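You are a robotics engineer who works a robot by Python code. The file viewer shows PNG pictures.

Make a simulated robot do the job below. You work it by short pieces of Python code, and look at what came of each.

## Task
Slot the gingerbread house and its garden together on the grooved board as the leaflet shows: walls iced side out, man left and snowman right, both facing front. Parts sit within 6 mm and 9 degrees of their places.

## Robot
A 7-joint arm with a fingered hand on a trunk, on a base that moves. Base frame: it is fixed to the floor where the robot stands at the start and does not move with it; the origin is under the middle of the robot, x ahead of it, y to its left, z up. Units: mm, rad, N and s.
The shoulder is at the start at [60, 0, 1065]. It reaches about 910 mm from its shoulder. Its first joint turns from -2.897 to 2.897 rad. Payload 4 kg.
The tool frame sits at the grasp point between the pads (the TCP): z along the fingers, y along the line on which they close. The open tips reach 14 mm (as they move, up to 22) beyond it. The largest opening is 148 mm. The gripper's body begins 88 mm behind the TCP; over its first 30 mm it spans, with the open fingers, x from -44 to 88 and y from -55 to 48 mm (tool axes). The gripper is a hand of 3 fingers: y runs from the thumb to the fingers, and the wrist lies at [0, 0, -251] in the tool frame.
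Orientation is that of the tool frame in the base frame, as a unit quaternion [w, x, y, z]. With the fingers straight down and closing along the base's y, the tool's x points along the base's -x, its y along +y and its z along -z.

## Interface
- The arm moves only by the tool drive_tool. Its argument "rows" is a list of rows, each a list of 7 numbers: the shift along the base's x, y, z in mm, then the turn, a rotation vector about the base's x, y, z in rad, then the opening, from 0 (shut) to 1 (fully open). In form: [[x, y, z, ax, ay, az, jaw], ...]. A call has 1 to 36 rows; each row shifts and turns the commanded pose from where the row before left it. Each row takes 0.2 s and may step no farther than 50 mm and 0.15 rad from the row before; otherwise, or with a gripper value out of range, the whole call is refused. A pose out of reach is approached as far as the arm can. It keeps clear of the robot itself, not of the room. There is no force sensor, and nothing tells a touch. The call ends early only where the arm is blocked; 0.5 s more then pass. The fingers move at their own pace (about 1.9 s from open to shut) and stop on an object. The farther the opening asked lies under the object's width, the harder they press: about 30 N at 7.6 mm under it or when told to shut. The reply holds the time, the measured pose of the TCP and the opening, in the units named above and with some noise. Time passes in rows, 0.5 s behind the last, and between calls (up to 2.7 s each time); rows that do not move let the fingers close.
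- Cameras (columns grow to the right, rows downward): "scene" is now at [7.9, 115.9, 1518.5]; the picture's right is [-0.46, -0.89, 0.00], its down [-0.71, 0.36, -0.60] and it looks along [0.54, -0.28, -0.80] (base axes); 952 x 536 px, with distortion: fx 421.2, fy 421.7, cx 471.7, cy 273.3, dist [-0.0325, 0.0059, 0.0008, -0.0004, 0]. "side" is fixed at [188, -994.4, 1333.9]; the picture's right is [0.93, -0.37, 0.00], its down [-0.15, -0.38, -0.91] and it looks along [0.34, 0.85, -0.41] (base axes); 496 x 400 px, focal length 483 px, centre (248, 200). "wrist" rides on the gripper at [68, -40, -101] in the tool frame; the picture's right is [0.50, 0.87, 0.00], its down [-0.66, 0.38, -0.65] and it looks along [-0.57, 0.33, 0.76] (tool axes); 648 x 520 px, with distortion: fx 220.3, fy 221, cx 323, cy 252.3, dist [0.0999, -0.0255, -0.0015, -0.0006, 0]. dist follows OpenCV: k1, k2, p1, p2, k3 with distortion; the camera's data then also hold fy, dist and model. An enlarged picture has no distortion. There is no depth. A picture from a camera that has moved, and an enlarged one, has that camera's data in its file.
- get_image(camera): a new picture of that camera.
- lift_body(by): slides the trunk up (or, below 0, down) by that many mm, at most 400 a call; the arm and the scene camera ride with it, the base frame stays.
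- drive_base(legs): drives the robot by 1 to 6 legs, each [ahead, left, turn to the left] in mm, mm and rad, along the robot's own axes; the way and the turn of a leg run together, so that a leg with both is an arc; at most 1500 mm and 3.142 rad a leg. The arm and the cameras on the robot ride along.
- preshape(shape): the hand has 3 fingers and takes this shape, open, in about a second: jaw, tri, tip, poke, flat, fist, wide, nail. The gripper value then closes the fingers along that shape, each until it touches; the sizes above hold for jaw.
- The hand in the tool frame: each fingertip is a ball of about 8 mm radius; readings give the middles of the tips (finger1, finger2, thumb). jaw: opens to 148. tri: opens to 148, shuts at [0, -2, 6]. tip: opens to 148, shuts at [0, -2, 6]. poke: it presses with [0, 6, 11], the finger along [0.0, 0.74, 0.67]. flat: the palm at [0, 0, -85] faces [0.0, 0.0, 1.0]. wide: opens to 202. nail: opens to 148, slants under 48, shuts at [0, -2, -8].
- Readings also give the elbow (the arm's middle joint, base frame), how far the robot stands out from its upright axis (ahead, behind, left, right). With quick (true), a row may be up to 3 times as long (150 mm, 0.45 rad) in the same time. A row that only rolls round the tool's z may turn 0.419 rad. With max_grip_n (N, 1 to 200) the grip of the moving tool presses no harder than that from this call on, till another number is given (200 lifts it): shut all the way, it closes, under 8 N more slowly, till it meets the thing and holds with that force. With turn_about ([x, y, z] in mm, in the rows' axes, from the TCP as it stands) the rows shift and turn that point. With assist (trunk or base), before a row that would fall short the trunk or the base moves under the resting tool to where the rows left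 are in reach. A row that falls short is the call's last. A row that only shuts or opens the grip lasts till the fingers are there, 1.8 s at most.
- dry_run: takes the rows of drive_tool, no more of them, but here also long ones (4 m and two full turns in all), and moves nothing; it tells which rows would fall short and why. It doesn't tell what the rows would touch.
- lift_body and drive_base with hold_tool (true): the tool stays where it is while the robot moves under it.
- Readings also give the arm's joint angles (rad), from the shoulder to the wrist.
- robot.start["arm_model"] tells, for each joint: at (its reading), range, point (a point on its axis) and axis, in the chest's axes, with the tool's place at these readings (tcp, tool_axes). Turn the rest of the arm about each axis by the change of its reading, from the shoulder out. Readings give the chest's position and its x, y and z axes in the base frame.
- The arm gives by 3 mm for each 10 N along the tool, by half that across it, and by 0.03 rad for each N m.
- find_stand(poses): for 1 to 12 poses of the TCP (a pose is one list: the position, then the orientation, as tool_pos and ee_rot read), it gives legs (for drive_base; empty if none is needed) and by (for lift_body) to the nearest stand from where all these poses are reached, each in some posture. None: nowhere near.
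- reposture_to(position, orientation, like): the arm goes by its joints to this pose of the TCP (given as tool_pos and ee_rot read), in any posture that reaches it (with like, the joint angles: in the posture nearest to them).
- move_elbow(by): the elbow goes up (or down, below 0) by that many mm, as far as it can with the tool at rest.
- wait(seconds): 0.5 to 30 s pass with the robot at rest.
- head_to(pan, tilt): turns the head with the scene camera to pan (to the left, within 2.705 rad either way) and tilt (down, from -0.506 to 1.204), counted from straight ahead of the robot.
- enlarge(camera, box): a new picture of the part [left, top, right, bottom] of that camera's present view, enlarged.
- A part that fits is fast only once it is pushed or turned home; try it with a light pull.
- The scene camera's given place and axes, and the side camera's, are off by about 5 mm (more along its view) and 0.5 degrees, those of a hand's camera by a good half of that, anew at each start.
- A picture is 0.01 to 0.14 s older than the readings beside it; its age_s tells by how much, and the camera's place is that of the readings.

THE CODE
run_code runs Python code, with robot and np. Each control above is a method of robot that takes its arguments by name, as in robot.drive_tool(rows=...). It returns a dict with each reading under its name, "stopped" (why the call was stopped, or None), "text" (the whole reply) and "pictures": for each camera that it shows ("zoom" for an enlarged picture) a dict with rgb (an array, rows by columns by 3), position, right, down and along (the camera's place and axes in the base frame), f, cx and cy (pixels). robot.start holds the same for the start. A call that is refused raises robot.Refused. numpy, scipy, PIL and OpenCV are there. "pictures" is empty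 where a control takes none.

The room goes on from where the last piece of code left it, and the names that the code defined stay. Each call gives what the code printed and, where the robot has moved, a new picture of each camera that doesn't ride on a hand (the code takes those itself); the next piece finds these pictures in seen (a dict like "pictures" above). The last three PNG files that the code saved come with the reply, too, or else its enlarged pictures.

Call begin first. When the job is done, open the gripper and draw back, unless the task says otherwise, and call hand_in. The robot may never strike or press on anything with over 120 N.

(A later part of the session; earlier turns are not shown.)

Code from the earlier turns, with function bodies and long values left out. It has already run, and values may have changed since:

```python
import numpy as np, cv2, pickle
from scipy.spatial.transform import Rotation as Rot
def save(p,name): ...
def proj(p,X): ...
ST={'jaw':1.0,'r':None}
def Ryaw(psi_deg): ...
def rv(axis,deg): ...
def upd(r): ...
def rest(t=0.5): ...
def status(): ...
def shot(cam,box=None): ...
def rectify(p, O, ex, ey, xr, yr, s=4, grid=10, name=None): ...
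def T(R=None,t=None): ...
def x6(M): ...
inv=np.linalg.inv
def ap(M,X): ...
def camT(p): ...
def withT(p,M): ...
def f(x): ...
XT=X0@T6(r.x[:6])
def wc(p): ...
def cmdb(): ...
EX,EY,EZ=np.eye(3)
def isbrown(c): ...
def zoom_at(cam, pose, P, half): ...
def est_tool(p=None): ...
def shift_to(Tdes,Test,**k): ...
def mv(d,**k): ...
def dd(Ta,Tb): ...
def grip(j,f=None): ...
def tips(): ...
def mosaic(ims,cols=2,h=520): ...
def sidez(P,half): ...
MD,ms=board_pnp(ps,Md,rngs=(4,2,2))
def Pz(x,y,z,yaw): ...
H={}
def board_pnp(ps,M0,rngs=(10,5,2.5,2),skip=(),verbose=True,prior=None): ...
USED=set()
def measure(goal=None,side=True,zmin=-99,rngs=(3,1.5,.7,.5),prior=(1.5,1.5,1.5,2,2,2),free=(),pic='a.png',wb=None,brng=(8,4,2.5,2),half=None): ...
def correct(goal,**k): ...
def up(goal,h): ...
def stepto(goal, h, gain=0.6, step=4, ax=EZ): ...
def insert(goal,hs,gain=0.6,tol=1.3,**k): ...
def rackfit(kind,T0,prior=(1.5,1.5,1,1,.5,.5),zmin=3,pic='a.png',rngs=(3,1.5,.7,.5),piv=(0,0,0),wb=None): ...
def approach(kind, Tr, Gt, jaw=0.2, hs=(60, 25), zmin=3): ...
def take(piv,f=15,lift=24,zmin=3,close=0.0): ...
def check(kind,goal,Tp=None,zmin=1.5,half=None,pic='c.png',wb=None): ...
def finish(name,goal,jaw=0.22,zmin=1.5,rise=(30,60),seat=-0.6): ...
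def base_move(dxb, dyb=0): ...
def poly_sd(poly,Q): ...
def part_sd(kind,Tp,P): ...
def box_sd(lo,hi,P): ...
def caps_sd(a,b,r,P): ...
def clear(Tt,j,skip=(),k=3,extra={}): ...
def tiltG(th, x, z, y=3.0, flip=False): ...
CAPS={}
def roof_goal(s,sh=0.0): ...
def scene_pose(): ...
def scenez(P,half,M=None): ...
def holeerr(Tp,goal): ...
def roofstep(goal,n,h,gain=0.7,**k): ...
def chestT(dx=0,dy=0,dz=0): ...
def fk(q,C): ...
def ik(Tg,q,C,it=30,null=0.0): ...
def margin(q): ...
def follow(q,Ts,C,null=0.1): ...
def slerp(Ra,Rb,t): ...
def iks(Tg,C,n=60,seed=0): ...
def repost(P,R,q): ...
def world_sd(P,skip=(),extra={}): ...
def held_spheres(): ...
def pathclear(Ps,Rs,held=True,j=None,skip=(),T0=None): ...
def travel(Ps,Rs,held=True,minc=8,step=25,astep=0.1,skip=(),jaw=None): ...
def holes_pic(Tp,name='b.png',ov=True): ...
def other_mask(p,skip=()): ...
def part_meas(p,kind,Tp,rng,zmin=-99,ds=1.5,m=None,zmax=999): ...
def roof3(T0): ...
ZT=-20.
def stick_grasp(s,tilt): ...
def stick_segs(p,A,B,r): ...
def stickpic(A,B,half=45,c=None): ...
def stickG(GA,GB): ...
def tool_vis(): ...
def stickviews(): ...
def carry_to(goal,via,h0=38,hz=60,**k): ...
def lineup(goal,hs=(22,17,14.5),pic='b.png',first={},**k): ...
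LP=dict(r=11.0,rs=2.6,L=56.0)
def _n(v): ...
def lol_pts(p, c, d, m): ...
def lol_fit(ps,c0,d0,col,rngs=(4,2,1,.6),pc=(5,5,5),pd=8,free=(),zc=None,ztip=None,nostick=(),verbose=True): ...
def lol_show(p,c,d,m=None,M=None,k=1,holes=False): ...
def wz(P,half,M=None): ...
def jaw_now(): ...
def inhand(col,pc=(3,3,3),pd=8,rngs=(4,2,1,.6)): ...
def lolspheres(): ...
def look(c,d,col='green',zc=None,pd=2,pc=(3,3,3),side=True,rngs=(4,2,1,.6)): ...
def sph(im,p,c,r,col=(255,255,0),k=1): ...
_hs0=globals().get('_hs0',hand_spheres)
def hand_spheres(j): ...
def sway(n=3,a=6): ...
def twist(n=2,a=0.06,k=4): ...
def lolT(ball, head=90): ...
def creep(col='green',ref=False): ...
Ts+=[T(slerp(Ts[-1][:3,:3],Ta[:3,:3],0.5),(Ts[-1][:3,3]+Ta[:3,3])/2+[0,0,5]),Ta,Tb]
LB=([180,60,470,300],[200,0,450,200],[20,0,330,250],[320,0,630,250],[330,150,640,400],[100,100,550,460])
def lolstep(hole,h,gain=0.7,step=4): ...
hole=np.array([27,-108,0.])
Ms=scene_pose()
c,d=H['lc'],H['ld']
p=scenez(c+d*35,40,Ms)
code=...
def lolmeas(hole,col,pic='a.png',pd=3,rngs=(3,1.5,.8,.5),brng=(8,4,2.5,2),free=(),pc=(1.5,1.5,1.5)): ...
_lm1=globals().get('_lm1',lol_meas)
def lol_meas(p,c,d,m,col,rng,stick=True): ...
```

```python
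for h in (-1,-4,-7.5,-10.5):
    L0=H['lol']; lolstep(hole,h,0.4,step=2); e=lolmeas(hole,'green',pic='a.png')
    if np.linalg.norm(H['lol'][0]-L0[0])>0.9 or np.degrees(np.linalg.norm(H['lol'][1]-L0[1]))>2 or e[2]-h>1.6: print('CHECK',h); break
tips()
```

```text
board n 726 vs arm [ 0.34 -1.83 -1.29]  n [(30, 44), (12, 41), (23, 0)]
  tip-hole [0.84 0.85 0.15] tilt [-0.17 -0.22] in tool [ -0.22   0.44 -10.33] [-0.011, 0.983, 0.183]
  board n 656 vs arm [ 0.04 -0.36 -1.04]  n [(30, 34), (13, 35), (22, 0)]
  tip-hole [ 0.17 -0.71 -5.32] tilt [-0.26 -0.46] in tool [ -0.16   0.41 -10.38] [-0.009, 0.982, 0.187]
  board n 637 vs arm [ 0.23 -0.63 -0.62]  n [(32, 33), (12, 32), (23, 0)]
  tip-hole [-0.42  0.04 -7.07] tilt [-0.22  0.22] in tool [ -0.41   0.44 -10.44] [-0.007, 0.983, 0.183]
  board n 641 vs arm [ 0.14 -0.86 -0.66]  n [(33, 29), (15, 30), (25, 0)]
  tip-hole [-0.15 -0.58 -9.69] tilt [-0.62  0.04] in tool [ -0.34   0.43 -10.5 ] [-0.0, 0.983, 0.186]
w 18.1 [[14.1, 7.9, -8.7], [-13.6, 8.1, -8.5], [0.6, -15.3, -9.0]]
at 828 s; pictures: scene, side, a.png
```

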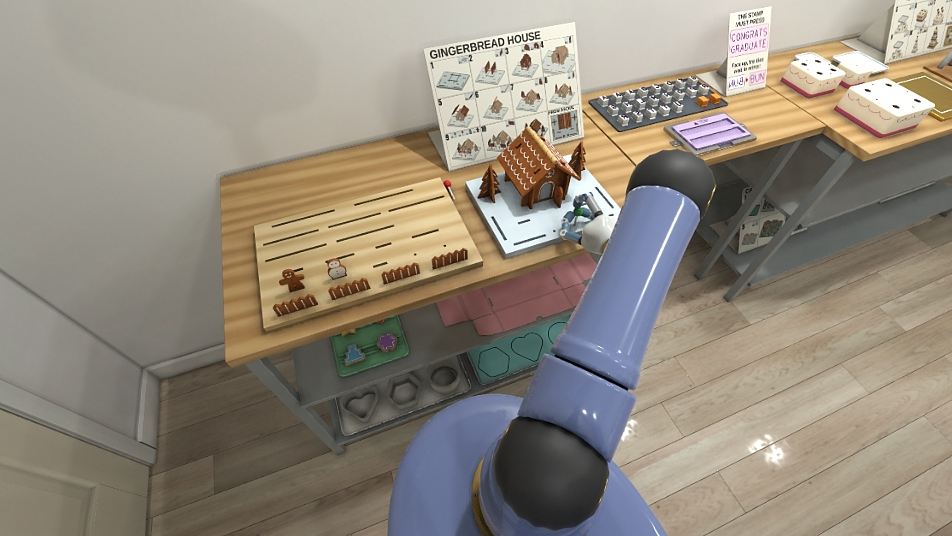

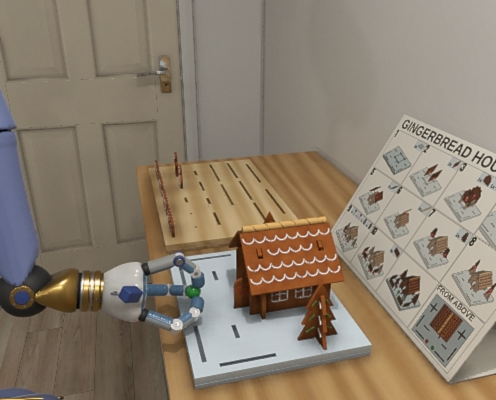

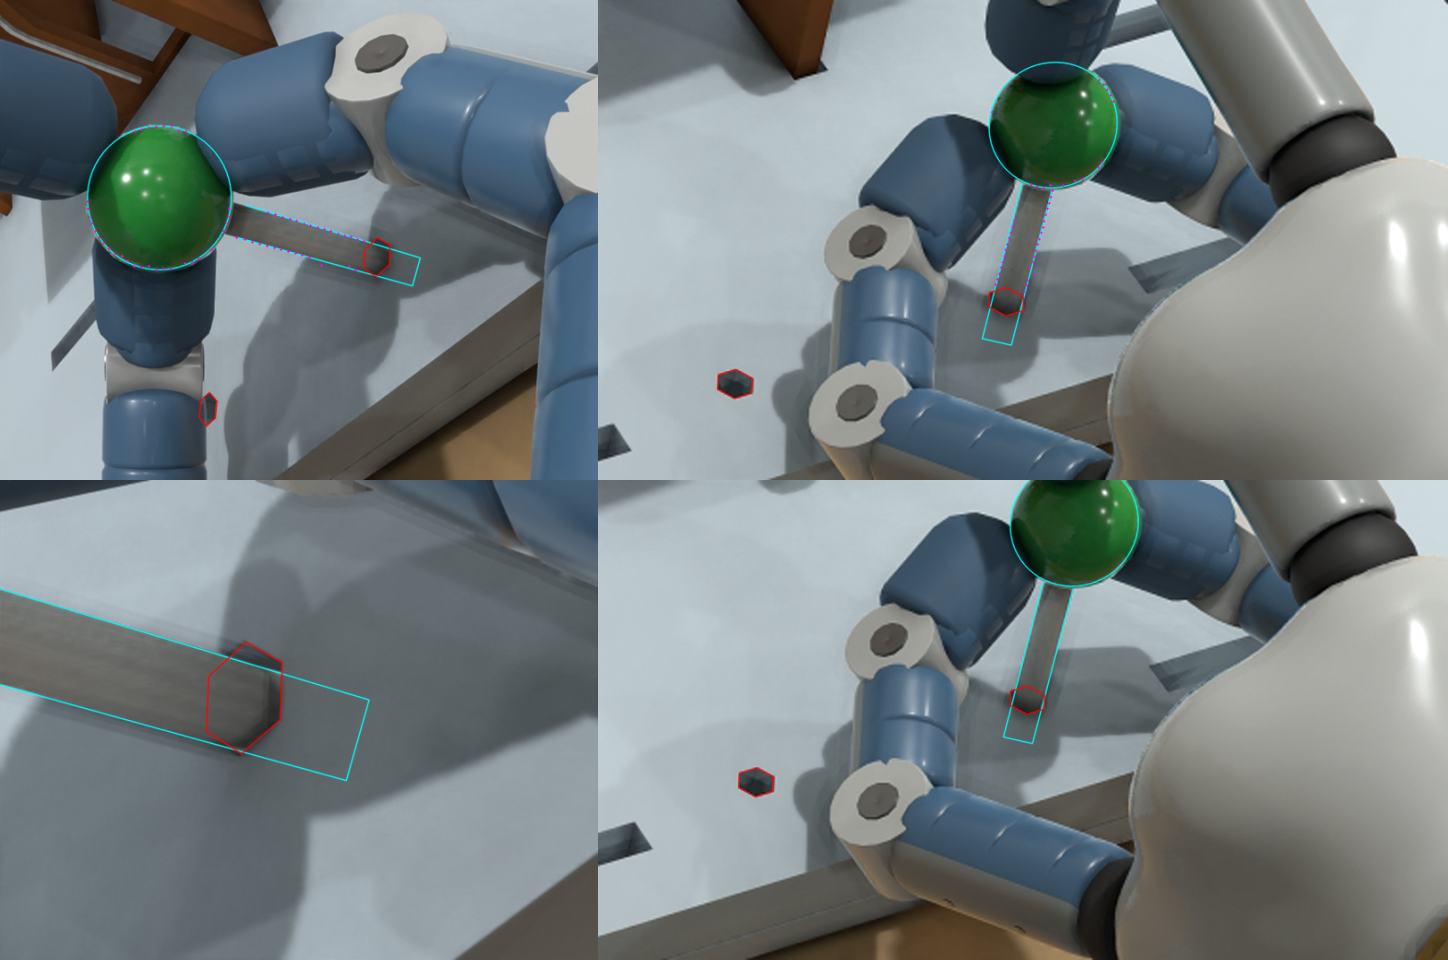

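```python
lolstep(hole,-11.2,0.3,step=2); e=lolmeas(hole,'green',pic=None)
print(clear(H['Tt'],0.29))
grip(0.18); rest(); grip(0.29); rest(); tips()
c,d=H['lc'].copy(),H['ld'].copy()
mv([0,-24,3],step=5); mv([0,-25,12],step=8); rest()
def lolcheck(hole,col,c,d,pic='a.png'):
    ps=[wc(shot('wrist',b)) for b in LB]; M,bm=board_pnp(ps,camT(ps[0]),skip=USED,verbose=False); H['Tm']=M@inv(XT); Ms=scene_pose()
    pp=[withT(zoom_at('wrist',M,c+d*20,36),M),scenez(c+d*20,32,Ms),sidez(c+d*20,40)]
    c,d,m,ms=lol_fit(pp,c,d,col,pc=(4,4,3),pd=6,rngs=(5,3,1.5,.8,.5))
    print('FINAL',col,'ball-hole',c-hole,'tip-hole',c+d*54-hole,'tilt deg',np.degrees(np.arccos(-d[2])))
    save(mosaic([lol_show(p,c,d,m,M_,holes=True) for p,M_ in zip(pp,ms)],h=450),pic); return c,d
cg,dg=lolcheck(hole,'green',c,d)
```

```text
board n 641 vs arm [-0.02 -1.13 -0.64]  n [(30, 28), (11, 28), (27, 0)]
  tip-hole [ -0.31   0.19 -11.24] tilt [-0.03  0.37] in tool [ -0.38   0.48 -10.46] [-0.002, 0.984, 0.178]
[(8.1, 'board', 'f2mid'), (27.1, 'table', 'f2prox'), (52.7, 'door', 'thtip')]
w 41.0 [[26.2, 14.3, -8.6], [-25.6, 14.1, -8.1], [-0.2, -29.3, -8.1]]
  lol n [(43, 11), (43, 32), (58, 34)] med 0.11 c [  23.49 -110.79   42.2 ] d [0.069, 0.064, -0.996] tip [  27.2  -107.33  -11.56] sd [0.07 0.07 0.08 0.18 0.24] {}
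FINAL green ball-hole [-3.51 -2.79 42.2 ] tip-hole [  0.2    0.67 -11.56] tilt deg 5.392679850773766
at 835 s; pictures: scene, side, a.png
```

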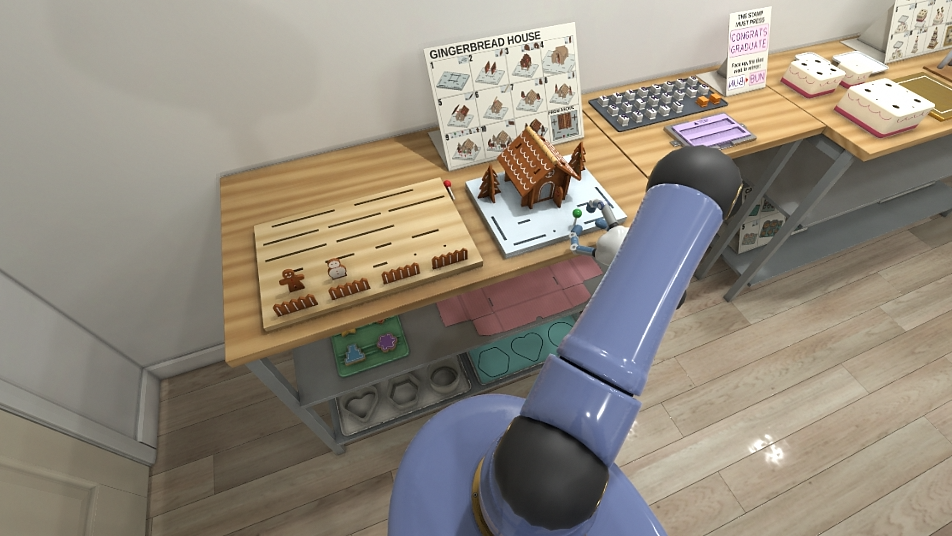

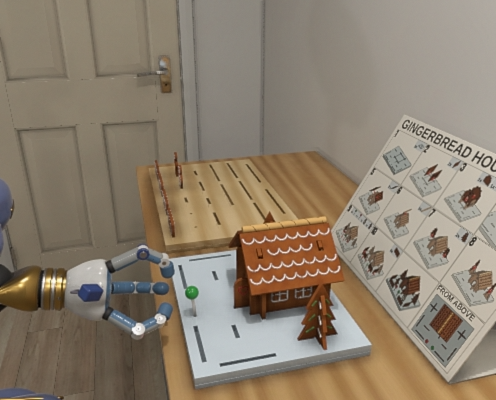

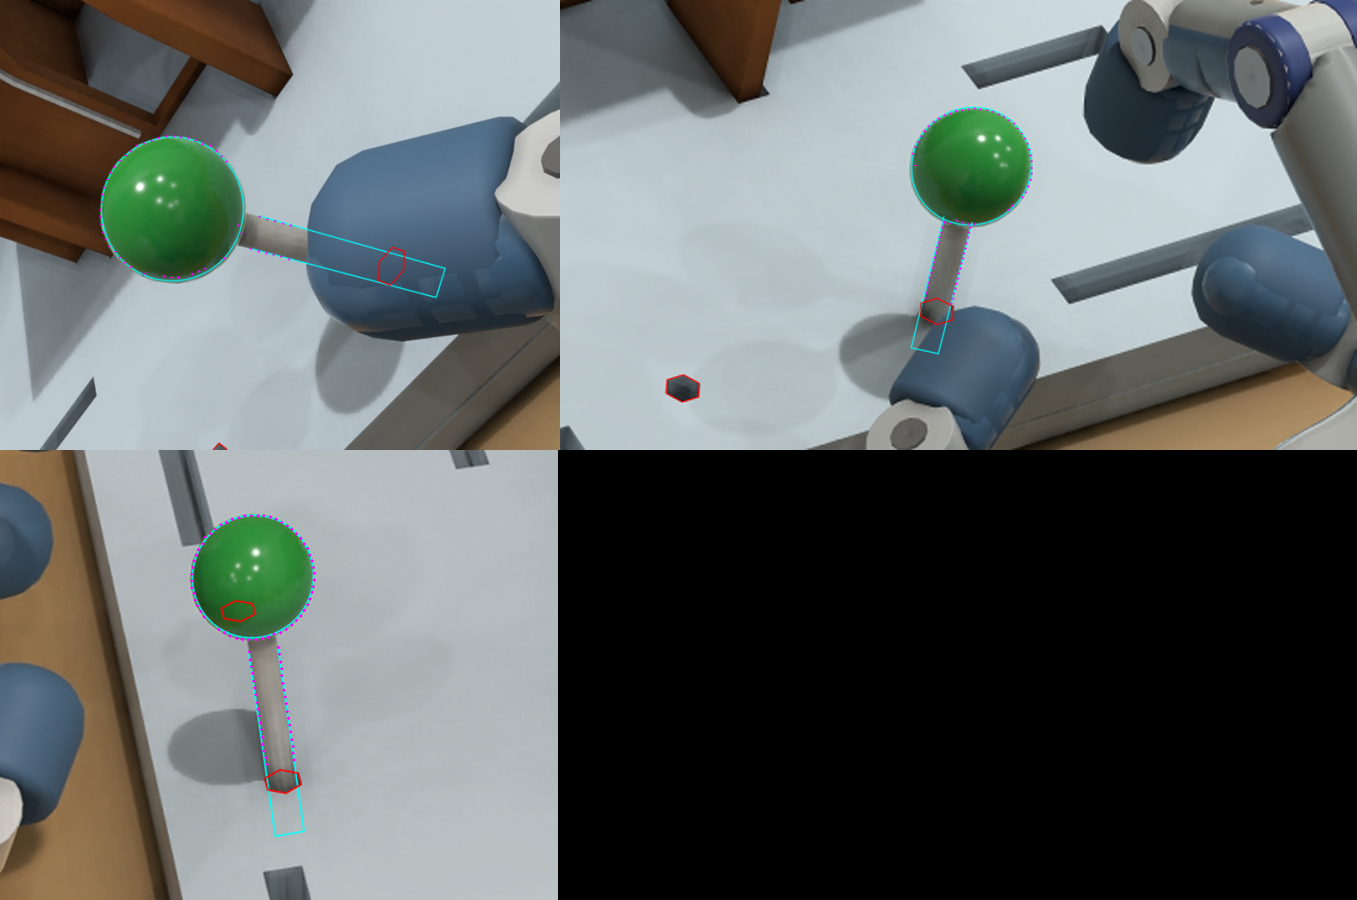

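```python
H.pop('spheres',None); H['zfloor']=None
CAPS['greenUp']=[(cg,cg,11),(cg,cg+dg*42,2.6)]
C=cmdb()
T1=T(C[:3,:3],C[:3,3]+[0,-5,55]); T2=T(C[:3,:3],[-30,-140,125]); T4=T(Ryaw(-88),[-70,-125,120]); T3=T(slerp(T4[:3,:3],C[:3,:3],0.5),[-50,-135,125])
TT=[T1,T2,T3,T4,T(Ryaw(-30),[-180,-110,130]),T(Ryaw(40),[-300,-110,130])]
travel([t[:3,3] for t in TT],[t[:3,:3] for t in TT],held=False,step=20,astep=0.08); print(ST['r']['joint angles'])
print(pathclear([np.array([-200,95,130.])],[Ryaw(40)],held=False,j=1.0))
r=upd(robot.preshape(shape='jaw')); ST['jaw']=1.0; grip(0.22,6)
base_move(100,203); print(x6(chestT()), x6(est_tool())); status()
```

```text
path [(29.2, 'greenUp', 'f2tip', 0.25), (54.0, 'greenUp', 'f1tip', 0.5), (59.6, 'greenUp', 'f1tip', 0.14), (57.7, 'roofL', 'thtip', 1.0), (65.4, 'roofL', 'thtip', 0.09), (91.3, 'f4', 'thtip', 0.36)] every row is in reach
[0.066, 0.546, -0.168, 1.669, 0.106, 0.934, 0.717]
[(31.3, 'treeLB', 'f2tip', 0.95)]
base [-163.2, 42.1, -0.018] -> [31.0, -84.5, -0.026] tool moved [108.48 203.83   1.4 ] None
[-230.51 -455.06  274.75   -0.      0.     95.74] [-192.71   89.47  130.02   77.62  162.34    0.18]
pos [567.0, -190.2, 988.4] q [0.001, 0.962, 0.273, 0.0] w 32.8 tips [[20.7, 12.4, 6.3], [-20.8, 11.8, 6.0], [0.0, -24.4, 5.4]] 
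  J [0.066, 0.546, -0.168, 1.669, 0.106, 0.934, 0.717] elbow [296.4, -109.4, 1402.4] chest [31.6, -84.2, 1133.3] base [31.0, -84.5, -0.026] t 855.6
at 856 s; pictures: scene, side, 2874_zoom.png
```

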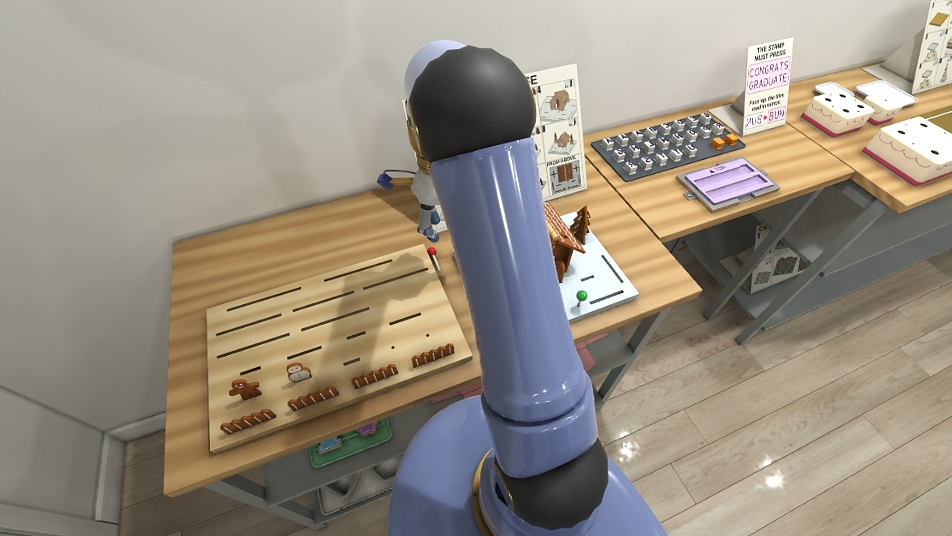

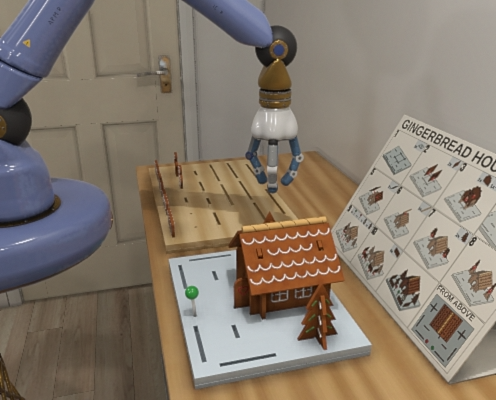

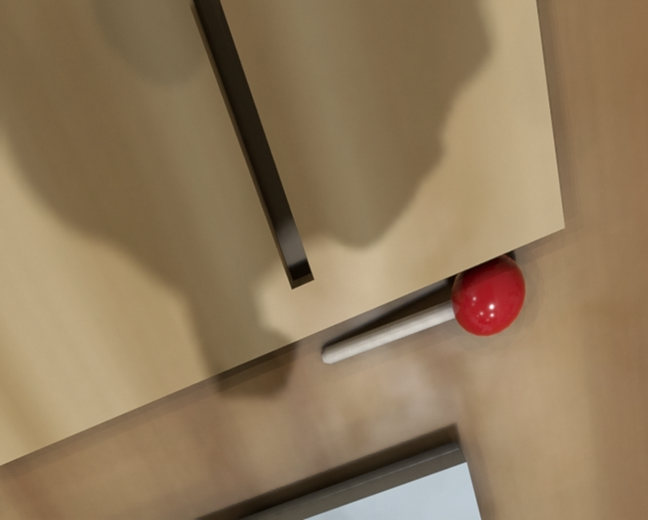

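```python
_hs00=globals().get('_hs00',_hs0)
def _hs0(j):
    S,tag=_hs00(j); S=S.copy()
    for f in range(3):
        k=[i for i,t in enumerate(tag) if t==('f1','f2','th')[f]+'tip']; u=_n([S[k[-1],0],S[k[-1],1],0])
        for n,i in enumerate(k): t=n/(len(k)-1); S[i,:3]+=u*2*t; S[i,3]=10.5-0.5*t
    return S,tag
rb=np.array([-204.2,148,-9.3]); rd=_n([0,-1,-0.15])
travel([np.array([-205,130,130.]),np.array([-200,185,55.])],[Ryaw(150),Ryaw(150)],held=False,jaw=0.3)
Ms=scene_pose(); p=wc(wz(rb+rd*15,45)); H['Tm']=camT(p)@inv(XT); sc=scenez(rb+rd*10,45,Ms)
c,d,m,ms=lol_fit([p,sc],rb,rd,'red',zc=-9.3,ztip=-17.6)
segs=np.array([[[-215,60,0],[-215,170,0]],[[-215,170,0],[-300,170,0]],[[-215,60,-20],[-215,170,-20]],[[-160,60,0],[-160,130,0]],[[-160,130,0],[-100,130,0]],[[-180,212,-20],[-100,212,-20]],[[-180,212,-20],[-180,212+47,68]]],float)
ims=[]
for q,M_ in zip((p,sc),ms):
    im=lol_show(q,c,d,m,M_)
    for a,b in segs:
        uv=proj(q,np.linspace(a,b,10)); cv2.polylines(im,[np.round(uv*16).astype(np.int32)],False,(0,255,0),1,cv2.LINE_AA,4)
    ims.append(im)
save(mosaic(ims,h=600),'a.png')
save(rectify(wc(shot('wrist',[130,60,520,370])),[0,0,ZT],EX,-EY,(-300,-120),(-270,-130),s=5),'b.png')
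```

```text
path [(44.8, 'treeLB', 'f2tip', 0.05), (20.3, 'leaflet', 'f2prox', 1.0)] every row is in reach
  lol n [(52, 44), (47, 48)] med 0.21 c [-203.12  148.54   -9.3 ] d [0.012, -0.988, -0.154] tip [-202.49   95.18  -17.59] sd [0.07 0.08 0.05 0.15 0.14] {}
at 862 s; pictures: scene, side, a.png, b.png
```

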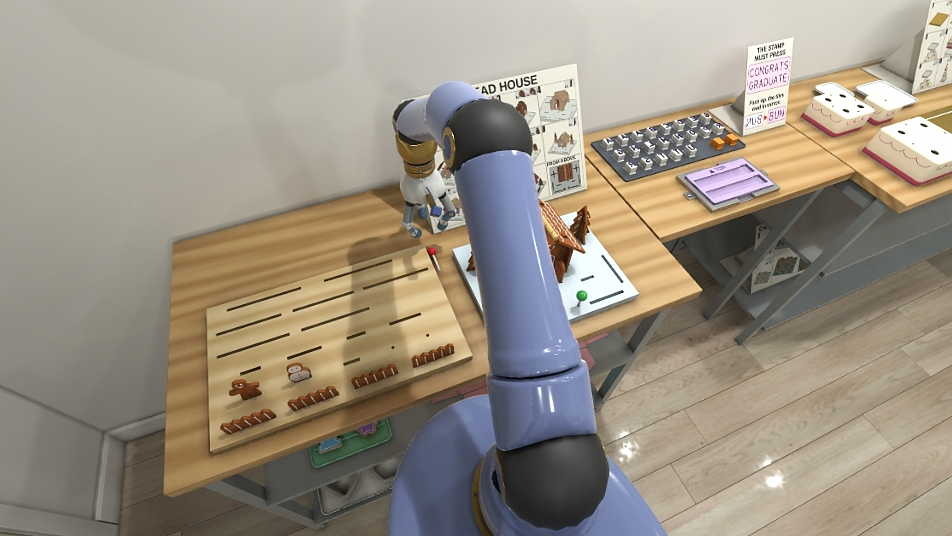

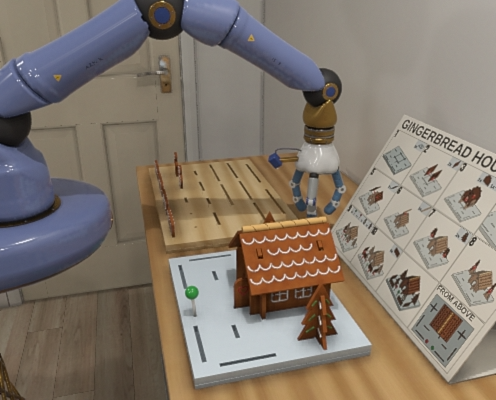

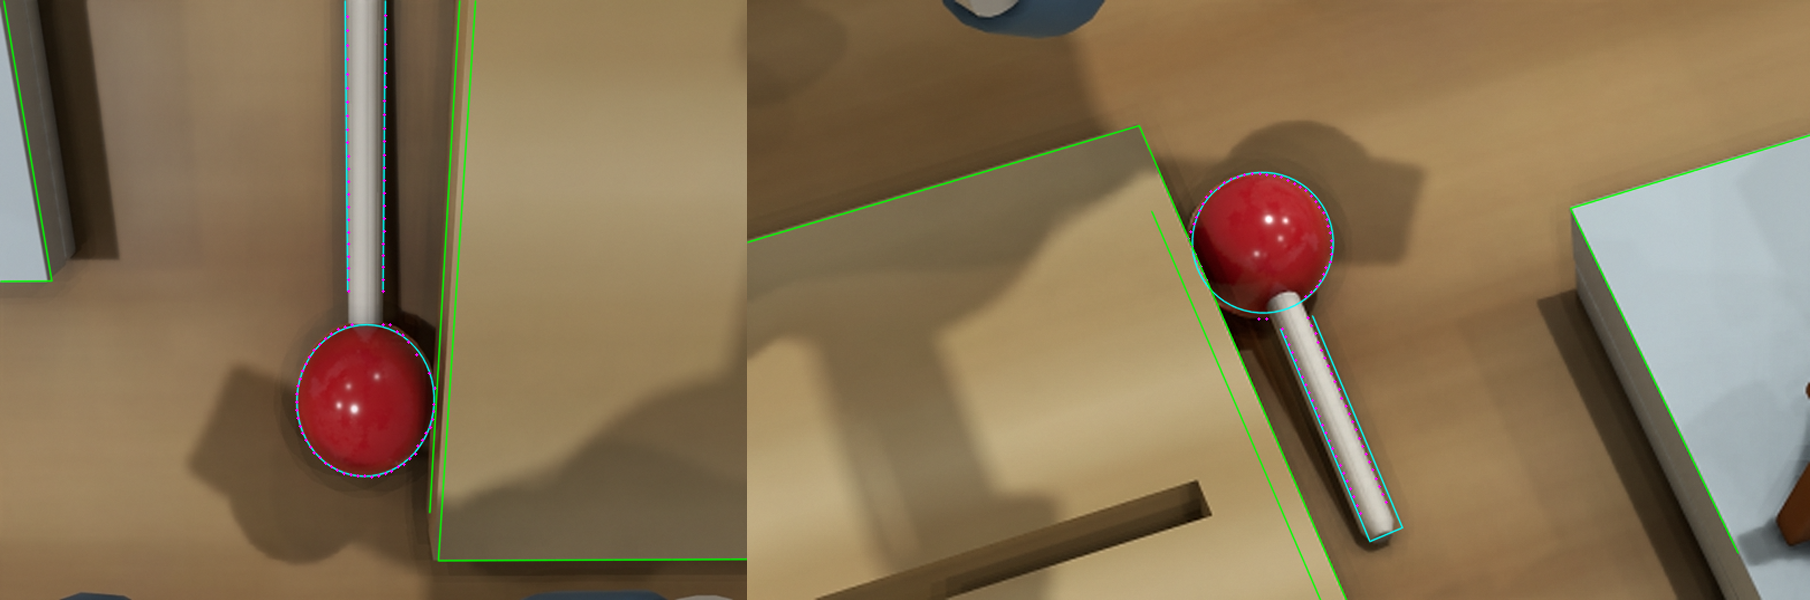

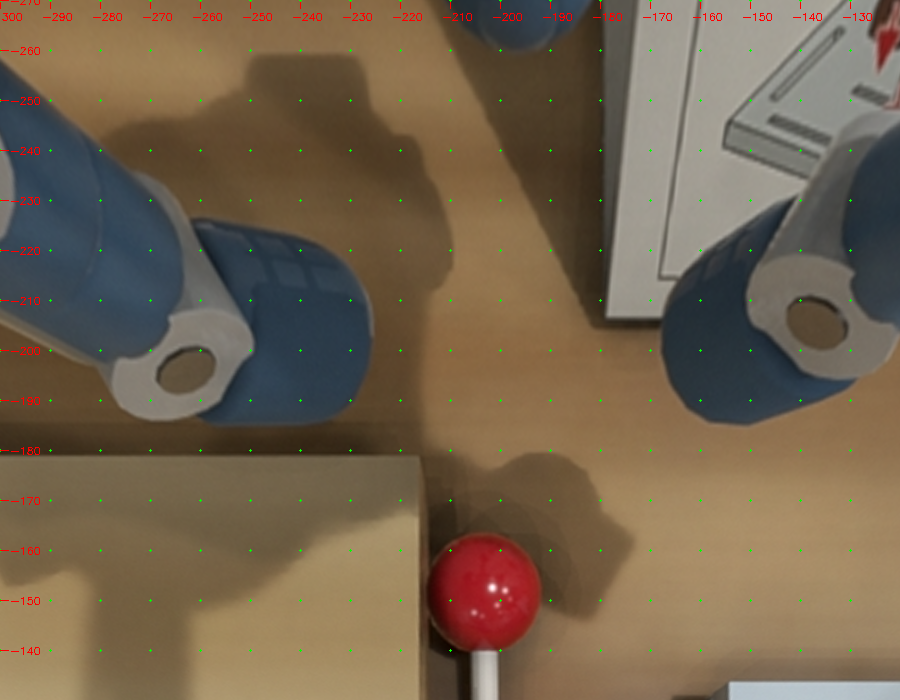

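```python
CAPS['leafedge']=[([-179,206,-19],[-179,312,181],1.5),([-179,206,-19],[200,206,-19],1.5)]
rb=np.array([-203.7,148.3,-9.1]); rd=_n([0.012,-0.988,-0.154])
Rr=rv(EY,-6)@Ryaw(120); print(Rr[:,2])
capT=np.array([0.866*26.3,0.5*26.3,6.0])
capTo=lambda P:T(Rr,np.array(P,float)-Rr@capT)
for x in(-216,-205,-190,-178): print(x,clear(capTo([x,148,10.5]),0.22,k=5))
t=capTo([-216,148.3,35]); travel([t[:3,3]],[Rr],held=False,jaw=0.22,step=12)
def lookr(c,d,sc=True):
    p=wc(wz(c+d*8,38)); Tt=camT(p)@inv(XT); H['Tm']=Tt
    c,d,m,ms=lol_fit([p],c,d,'red',zc=-9.1,ztip=-17.6,pc=(8,8,1),pd=10,rngs=(7,4,2,1,.6),verbose=False)
    print('  tool',x6(Tt)[:3],'cap',ap(Tt,capT),'ball',c,'az %.1f'%np.degrees(np.arctan2(d[1],d[0])),'n',[(int((M[:,0]<60).sum()),int((M[:,0]>=60).sum())) for M in ms])
    H['im']=[lol_show(p,c,d,m,ms[0])]
    if sc: H['im'].append(lol_show(scenez(c+d*8,30),c,d))
    return Tt,c,d
Tt,c,d=lookr(rb,rd,False)
shift_to(capTo([-216,c[1],14]),Tt,step=6); rest(); Tt,c,d=lookr(c,d,False)
shift_to(capTo([-216,c[1],11.2]),Tt,step=3); rest(); Tt,c,d=lookr(c,d); tips()
save(mosaic(H['im'],h=560),'a.png')
```

```text
[ 0.1   0.   -0.99]
-216 [(0.5, 'rack', 'f1tip'), (1.8, 'red', 'f1tip'), (12.3, 'board', 'thtip'), (20.5, 'table', 'f1tip'), (34.0, 'treeL', 'thprox')]
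-205 [(-1.5, 'red', 'f1tip'), (4.5, 'rack', 'f1tip'), (5.7, 'board', 'thtip'), (20.5, 'table', 'f1tip'), (27.3, 'treeLB', 'thprox')]
-190 [(3.1, 'red', 'f1tip'), (4.6, 'board', 'thtip'), (16.2, 'treeLB', 'thprox'), (16.6, 'rack', 'f1tip'), (20.5, 'table', 'f1tip')]
-178 [(4.6, 'board', 'thtip'), (10.9, 'treeLB', 'thprox'), (11.7, 'red', 'f1tip'), (20.5, 'table', 'f1tip'), (25.8, 'treeL', 'thprox')]
  path [(19.4, 'leafedge', 'f2prox', 0.17)] every row is in reach
  tool [-188.85  143.83   41.33] cap [-214.42  143.95   32.74] ball [-202.33  147.98   -9.1 ] az -89.4 n [(30, 22)]
  tool [-191.77  148.03   20.91] cap [-217.26  148.16   12.1 ] ball [-203.51  148.18   -9.1 ] az -89.5 n [(28, 24)]
  tool [-190.65  147.75   20.66] cap [-216.19  147.71   11.96] ball [-202.95  148.21   -9.1 ] az -89.4 n [(27, 22)]
w 31.7 [[20.8, 12.4, 5.8], [-21.6, 12.7, 5.6], [-0.9, -23.9, 6.4]]
at 867 s; pictures: scene, side, a.png
```

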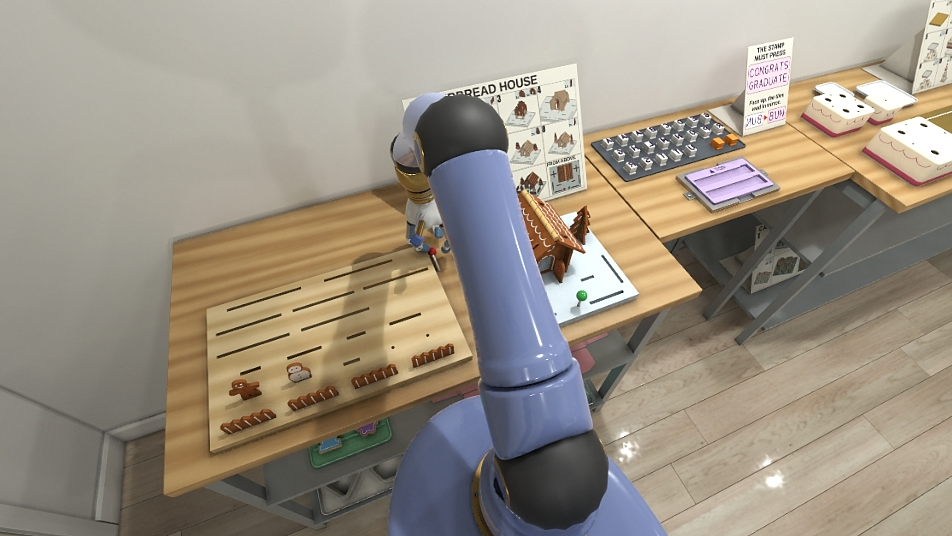

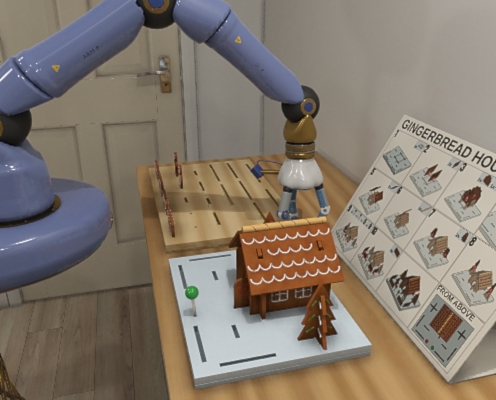

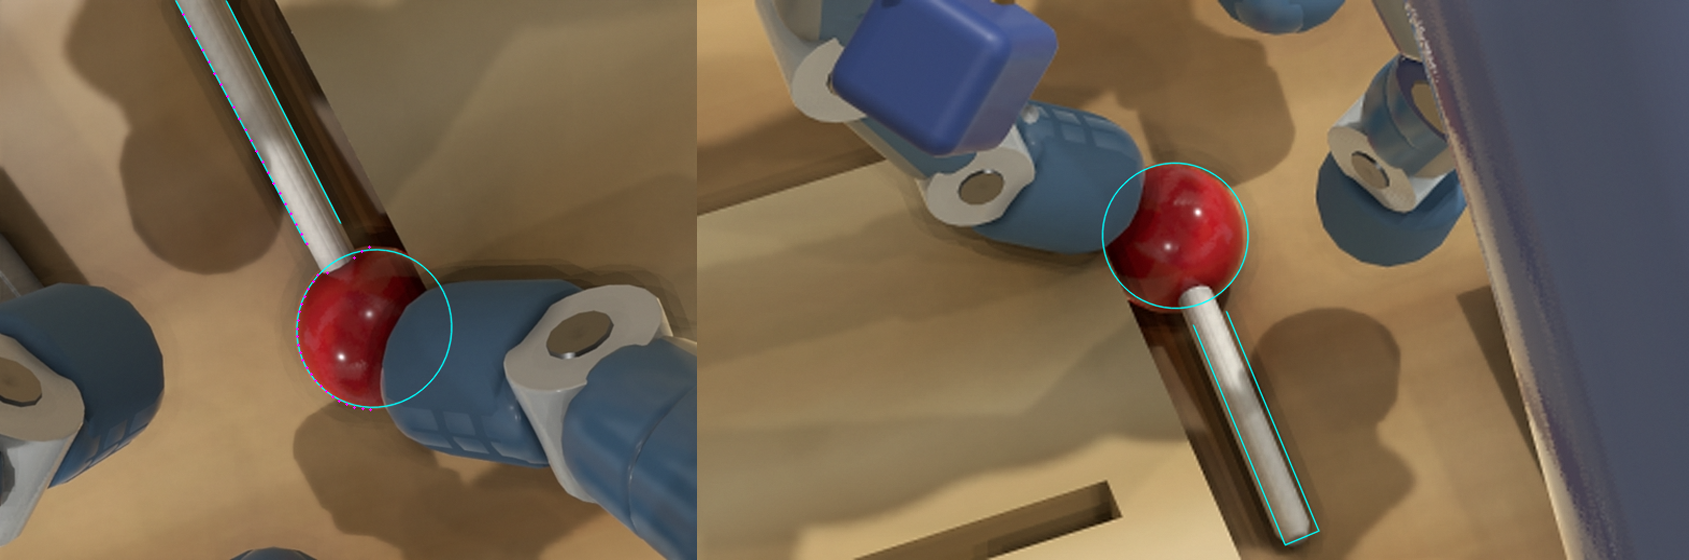

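```python
for x,z in((-211,10.6),(-206,10.2),(-201,10.0),(-196,10.0)):
    shift_to(capTo([x,c[1],z]),Tt,step=1.5); rest(); Tt,c,d=lookr(c+[1.5,0,0],d,x==-196); tips()
save(mosaic(H['im'],h=560),'a.png')
```

```text
tool [-187.31  148.21   20.48] cap [-212.85  148.18   11.8 ] ball [-203.72  148.15   -9.1 ] az -89.4 n [(23, 21)]
w 31.7 [[20.8, 12.4, 5.8], [-21.6, 12.7, 5.6], [-0.9, -23.9, 6.4]]
  tool [-178.91  148.18   20.  ] cap [-204.46  148.15   11.35] ball [-199.29  147.99   -9.1 ] az -92.8 n [(23, 21)]
w 32.3 [[20.2, 12.3, 5.8], [-21.6, 12.7, 5.6], [-0.9, -23.9, 6.4]]
  tool [-175.04  148.5    19.02] cap [-200.6   148.46   10.38] ball [-197.41  148.06   -9.1 ] az -94.5 n [(25, 21)]
w 32.0 [[20.0, 12.3, 5.9], [-21.6, 12.7, 5.6], [-0.9, -23.9, 6.4]]
  tool [-171.14  147.86   20.17] cap [-196.64  148.05   11.38] ball [-196.31  147.85   -9.1 ] az -95.4 n [(25, 19)]
w 31.9 [[20.5, 12.0, 6.1], [-21.6, 12.7, 5.6], [-0.9, -23.9, 6.4]]
at 874 s; pictures: scene, side, a.png
```

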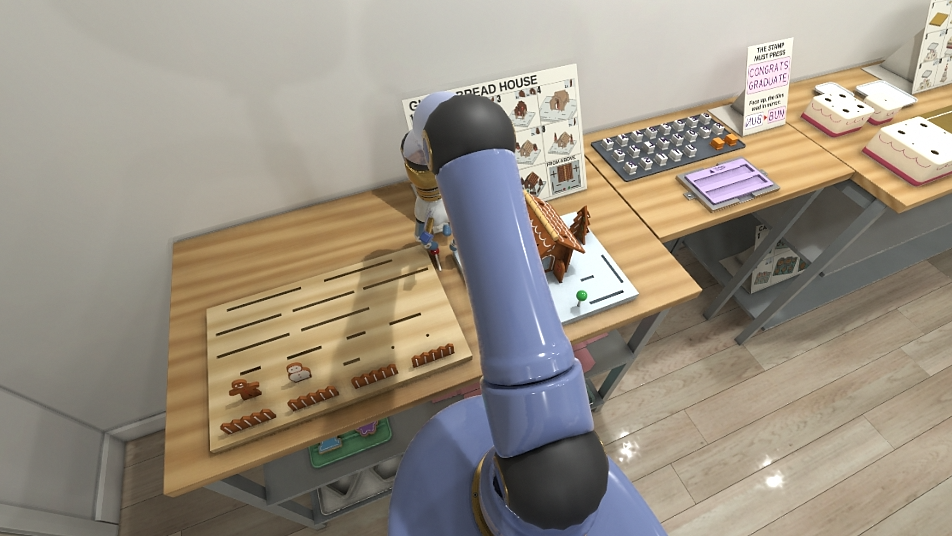

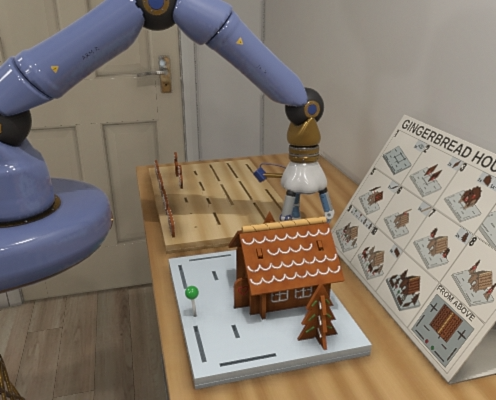

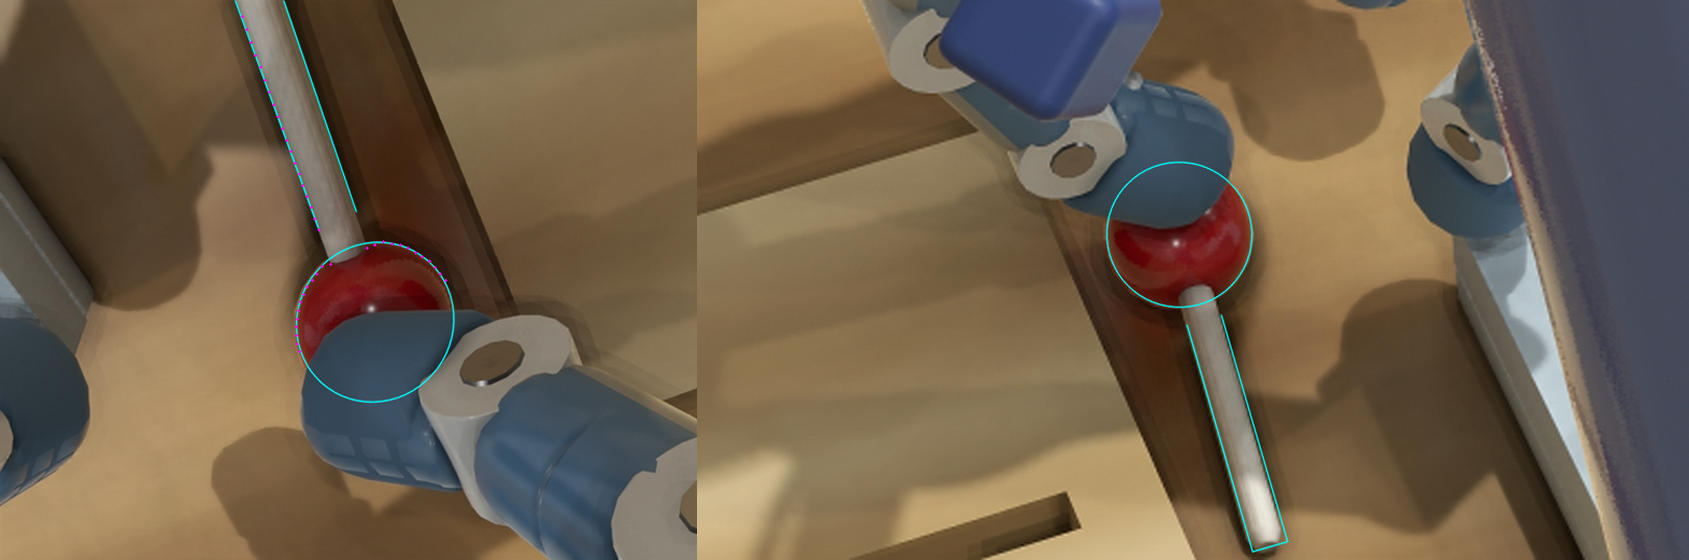

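```python
for x,z in((-191.5,9.9),(-187,9.4)):
    shift_to(capTo([x,c[1],z]),Tt,step=1.5); rest(); Tt,c,d=lookr(c+[2,0,0],d,False); tips()
mv([0,0,3],step=1); mv([0,0,6],step=3); rest(); Tt,c,d=lookr(c,d,False)
rest(2); Tt,c,d=lookr(c,d)
save(mosaic(H['im'],h=560),'a.png')
```

```text
tool [-164.63  147.8    17.67] cap [-190.13  147.81    8.85] ball [-193.37  147.11   -9.1 ] az -97.2 n [(24, 29)]
w 32.0 [[19.6, 12.3, 6.7], [-21.6, 12.7, 5.6], [-0.9, -23.9, 6.4]]
  tool [-160.94  147.84   17.63] cap [-186.47  147.86    8.91] ball [-192.28  147.86   -9.1 ] az -98.7 n [(26, 35)]
w 32.6 [[20.4, 13.6, 6.0], [-21.6, 12.7, 5.6], [-0.9, -23.9, 6.4]]
  tool [-163.21  147.58   23.73] cap [-188.73  147.54   14.98] ball [-199.51  146.7    -9.1 ] az -98.5 n [(31, 19)]
  tool [-163.2   147.47   23.73] cap [-188.71  147.43   14.98] ball [-199.45  146.77   -9.1 ] az -98.6 n [(32, 23)]
at 881 s; pictures: scene, side, a.png
```

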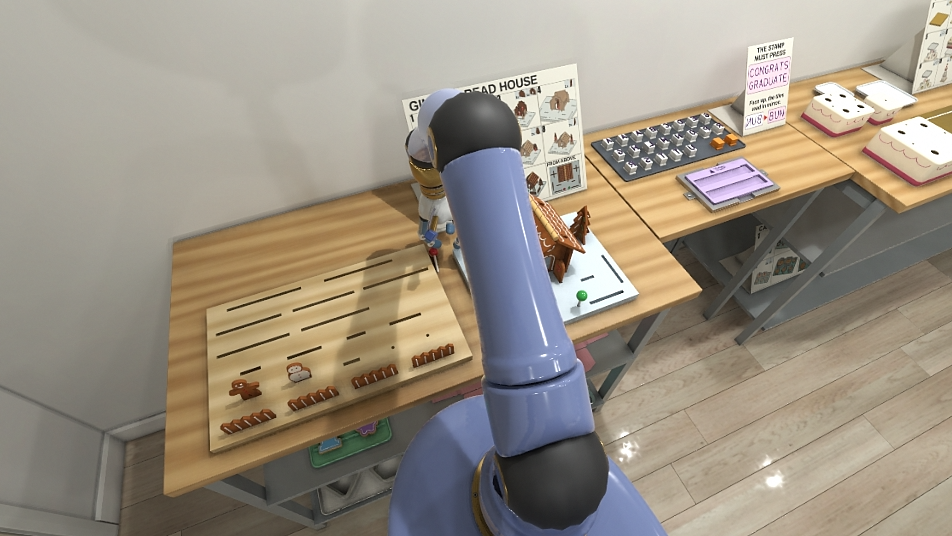

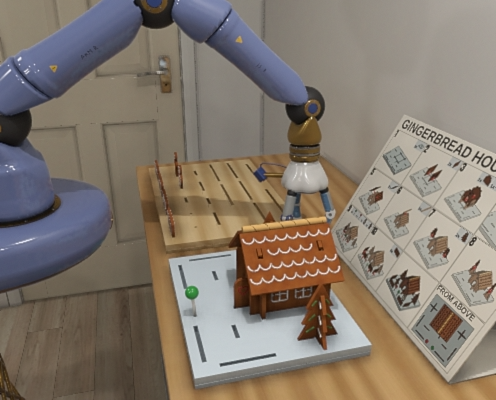

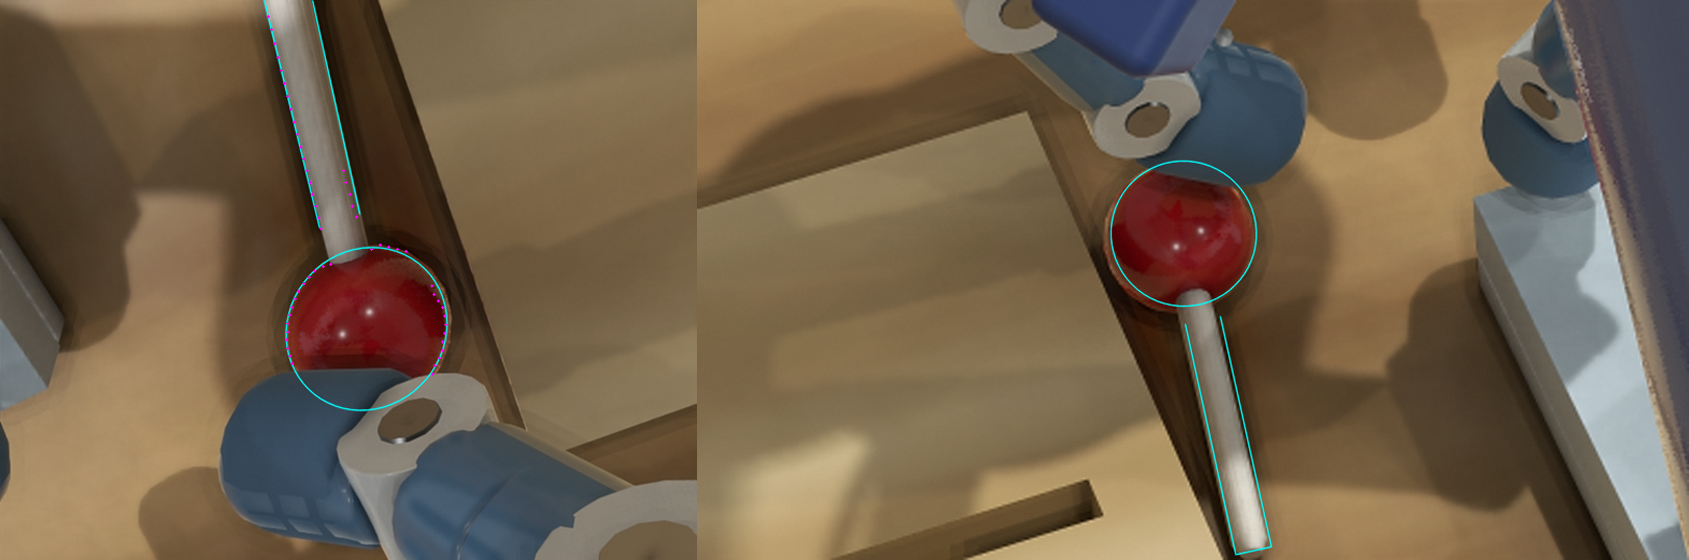

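```python
shift_to(capTo([-214.5,c[1],16]),Tt,step=6); rest(); Tt,c,d=lookr(c,d,False)
shift_to(capTo([-213.5,c[1],11]),Tt,step=2); rest(); Tt,c,d=lookr(c,d,False)
for i in range(6):
    cp=ap(Tt,capT); rel=cp[0]-c[0]
    if rel>-3.2: break
    x=cp[0]+min(5.5,max(2.5,-2*(rel+2))); th=np.clip((rel+2.5)/21,-0.6,0)
    shift_to(capTo([x,c[1],max(9.2,-9.1+19.8*np.cos(th))]),Tt,step=1.5); rest(); Tt,c,d=lookr(c+[2,0,0],d,False)
mv([0,0,3],step=1); mv([0,0,6],step=3); rest(); Tt,c,d=lookr(c,d,False)
rest(1.5); Tt,c,d=lookr(c,d)
save(mosaic(H['im'],h=560),'a.png')
```

```text
tool [-188.64  145.41   25.45] cap [-214.16  145.38   16.71] ball [-200.1   146.14   -9.1 ] az -98.1 n [(30, 20)]
  tool [-187.69  147.93   19.19] cap [-213.21  147.9    10.47] ball [-200.12  146.3    -9.1 ] az -98.0 n [(32, 21)]
  tool [-181.82  143.89   19.2 ] cap [-207.35  143.86   10.48] ball [-197.19  145.42   -9.1 ] az -100.2 n [(31, 19)]
  tool [-176.56  145.96   20.49] cap [-202.09  145.93   11.79] ball [-193.99  147.13   -9.1 ] az -101.8 n [(31, 24)]
  tool [-171.54  145.98   19.88] cap [-197.11  145.94   11.29] ball [-191.77  144.14   -9.1 ] az -101.1 n [(30, 18)]
  tool [-163.52  145.95   16.63] cap [-189.06  146.17    7.95] ball [-189.95  148.12   -9.1 ] az -92.3 n [(17, 43)]
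  tool [-165.02  145.15   23.88] cap [-190.55  145.26   15.14] ball [-195.63  152.4    -9.1 ] az -100.9 n [(3, 9)]
  tool [-164.97  145.15   23.83] cap [-190.49  145.26   15.09] ball [-198.01  152.61   -9.1 ] az -104.0 n [(3, 16)]
at 896 s; pictures: scene, side, a.png
```

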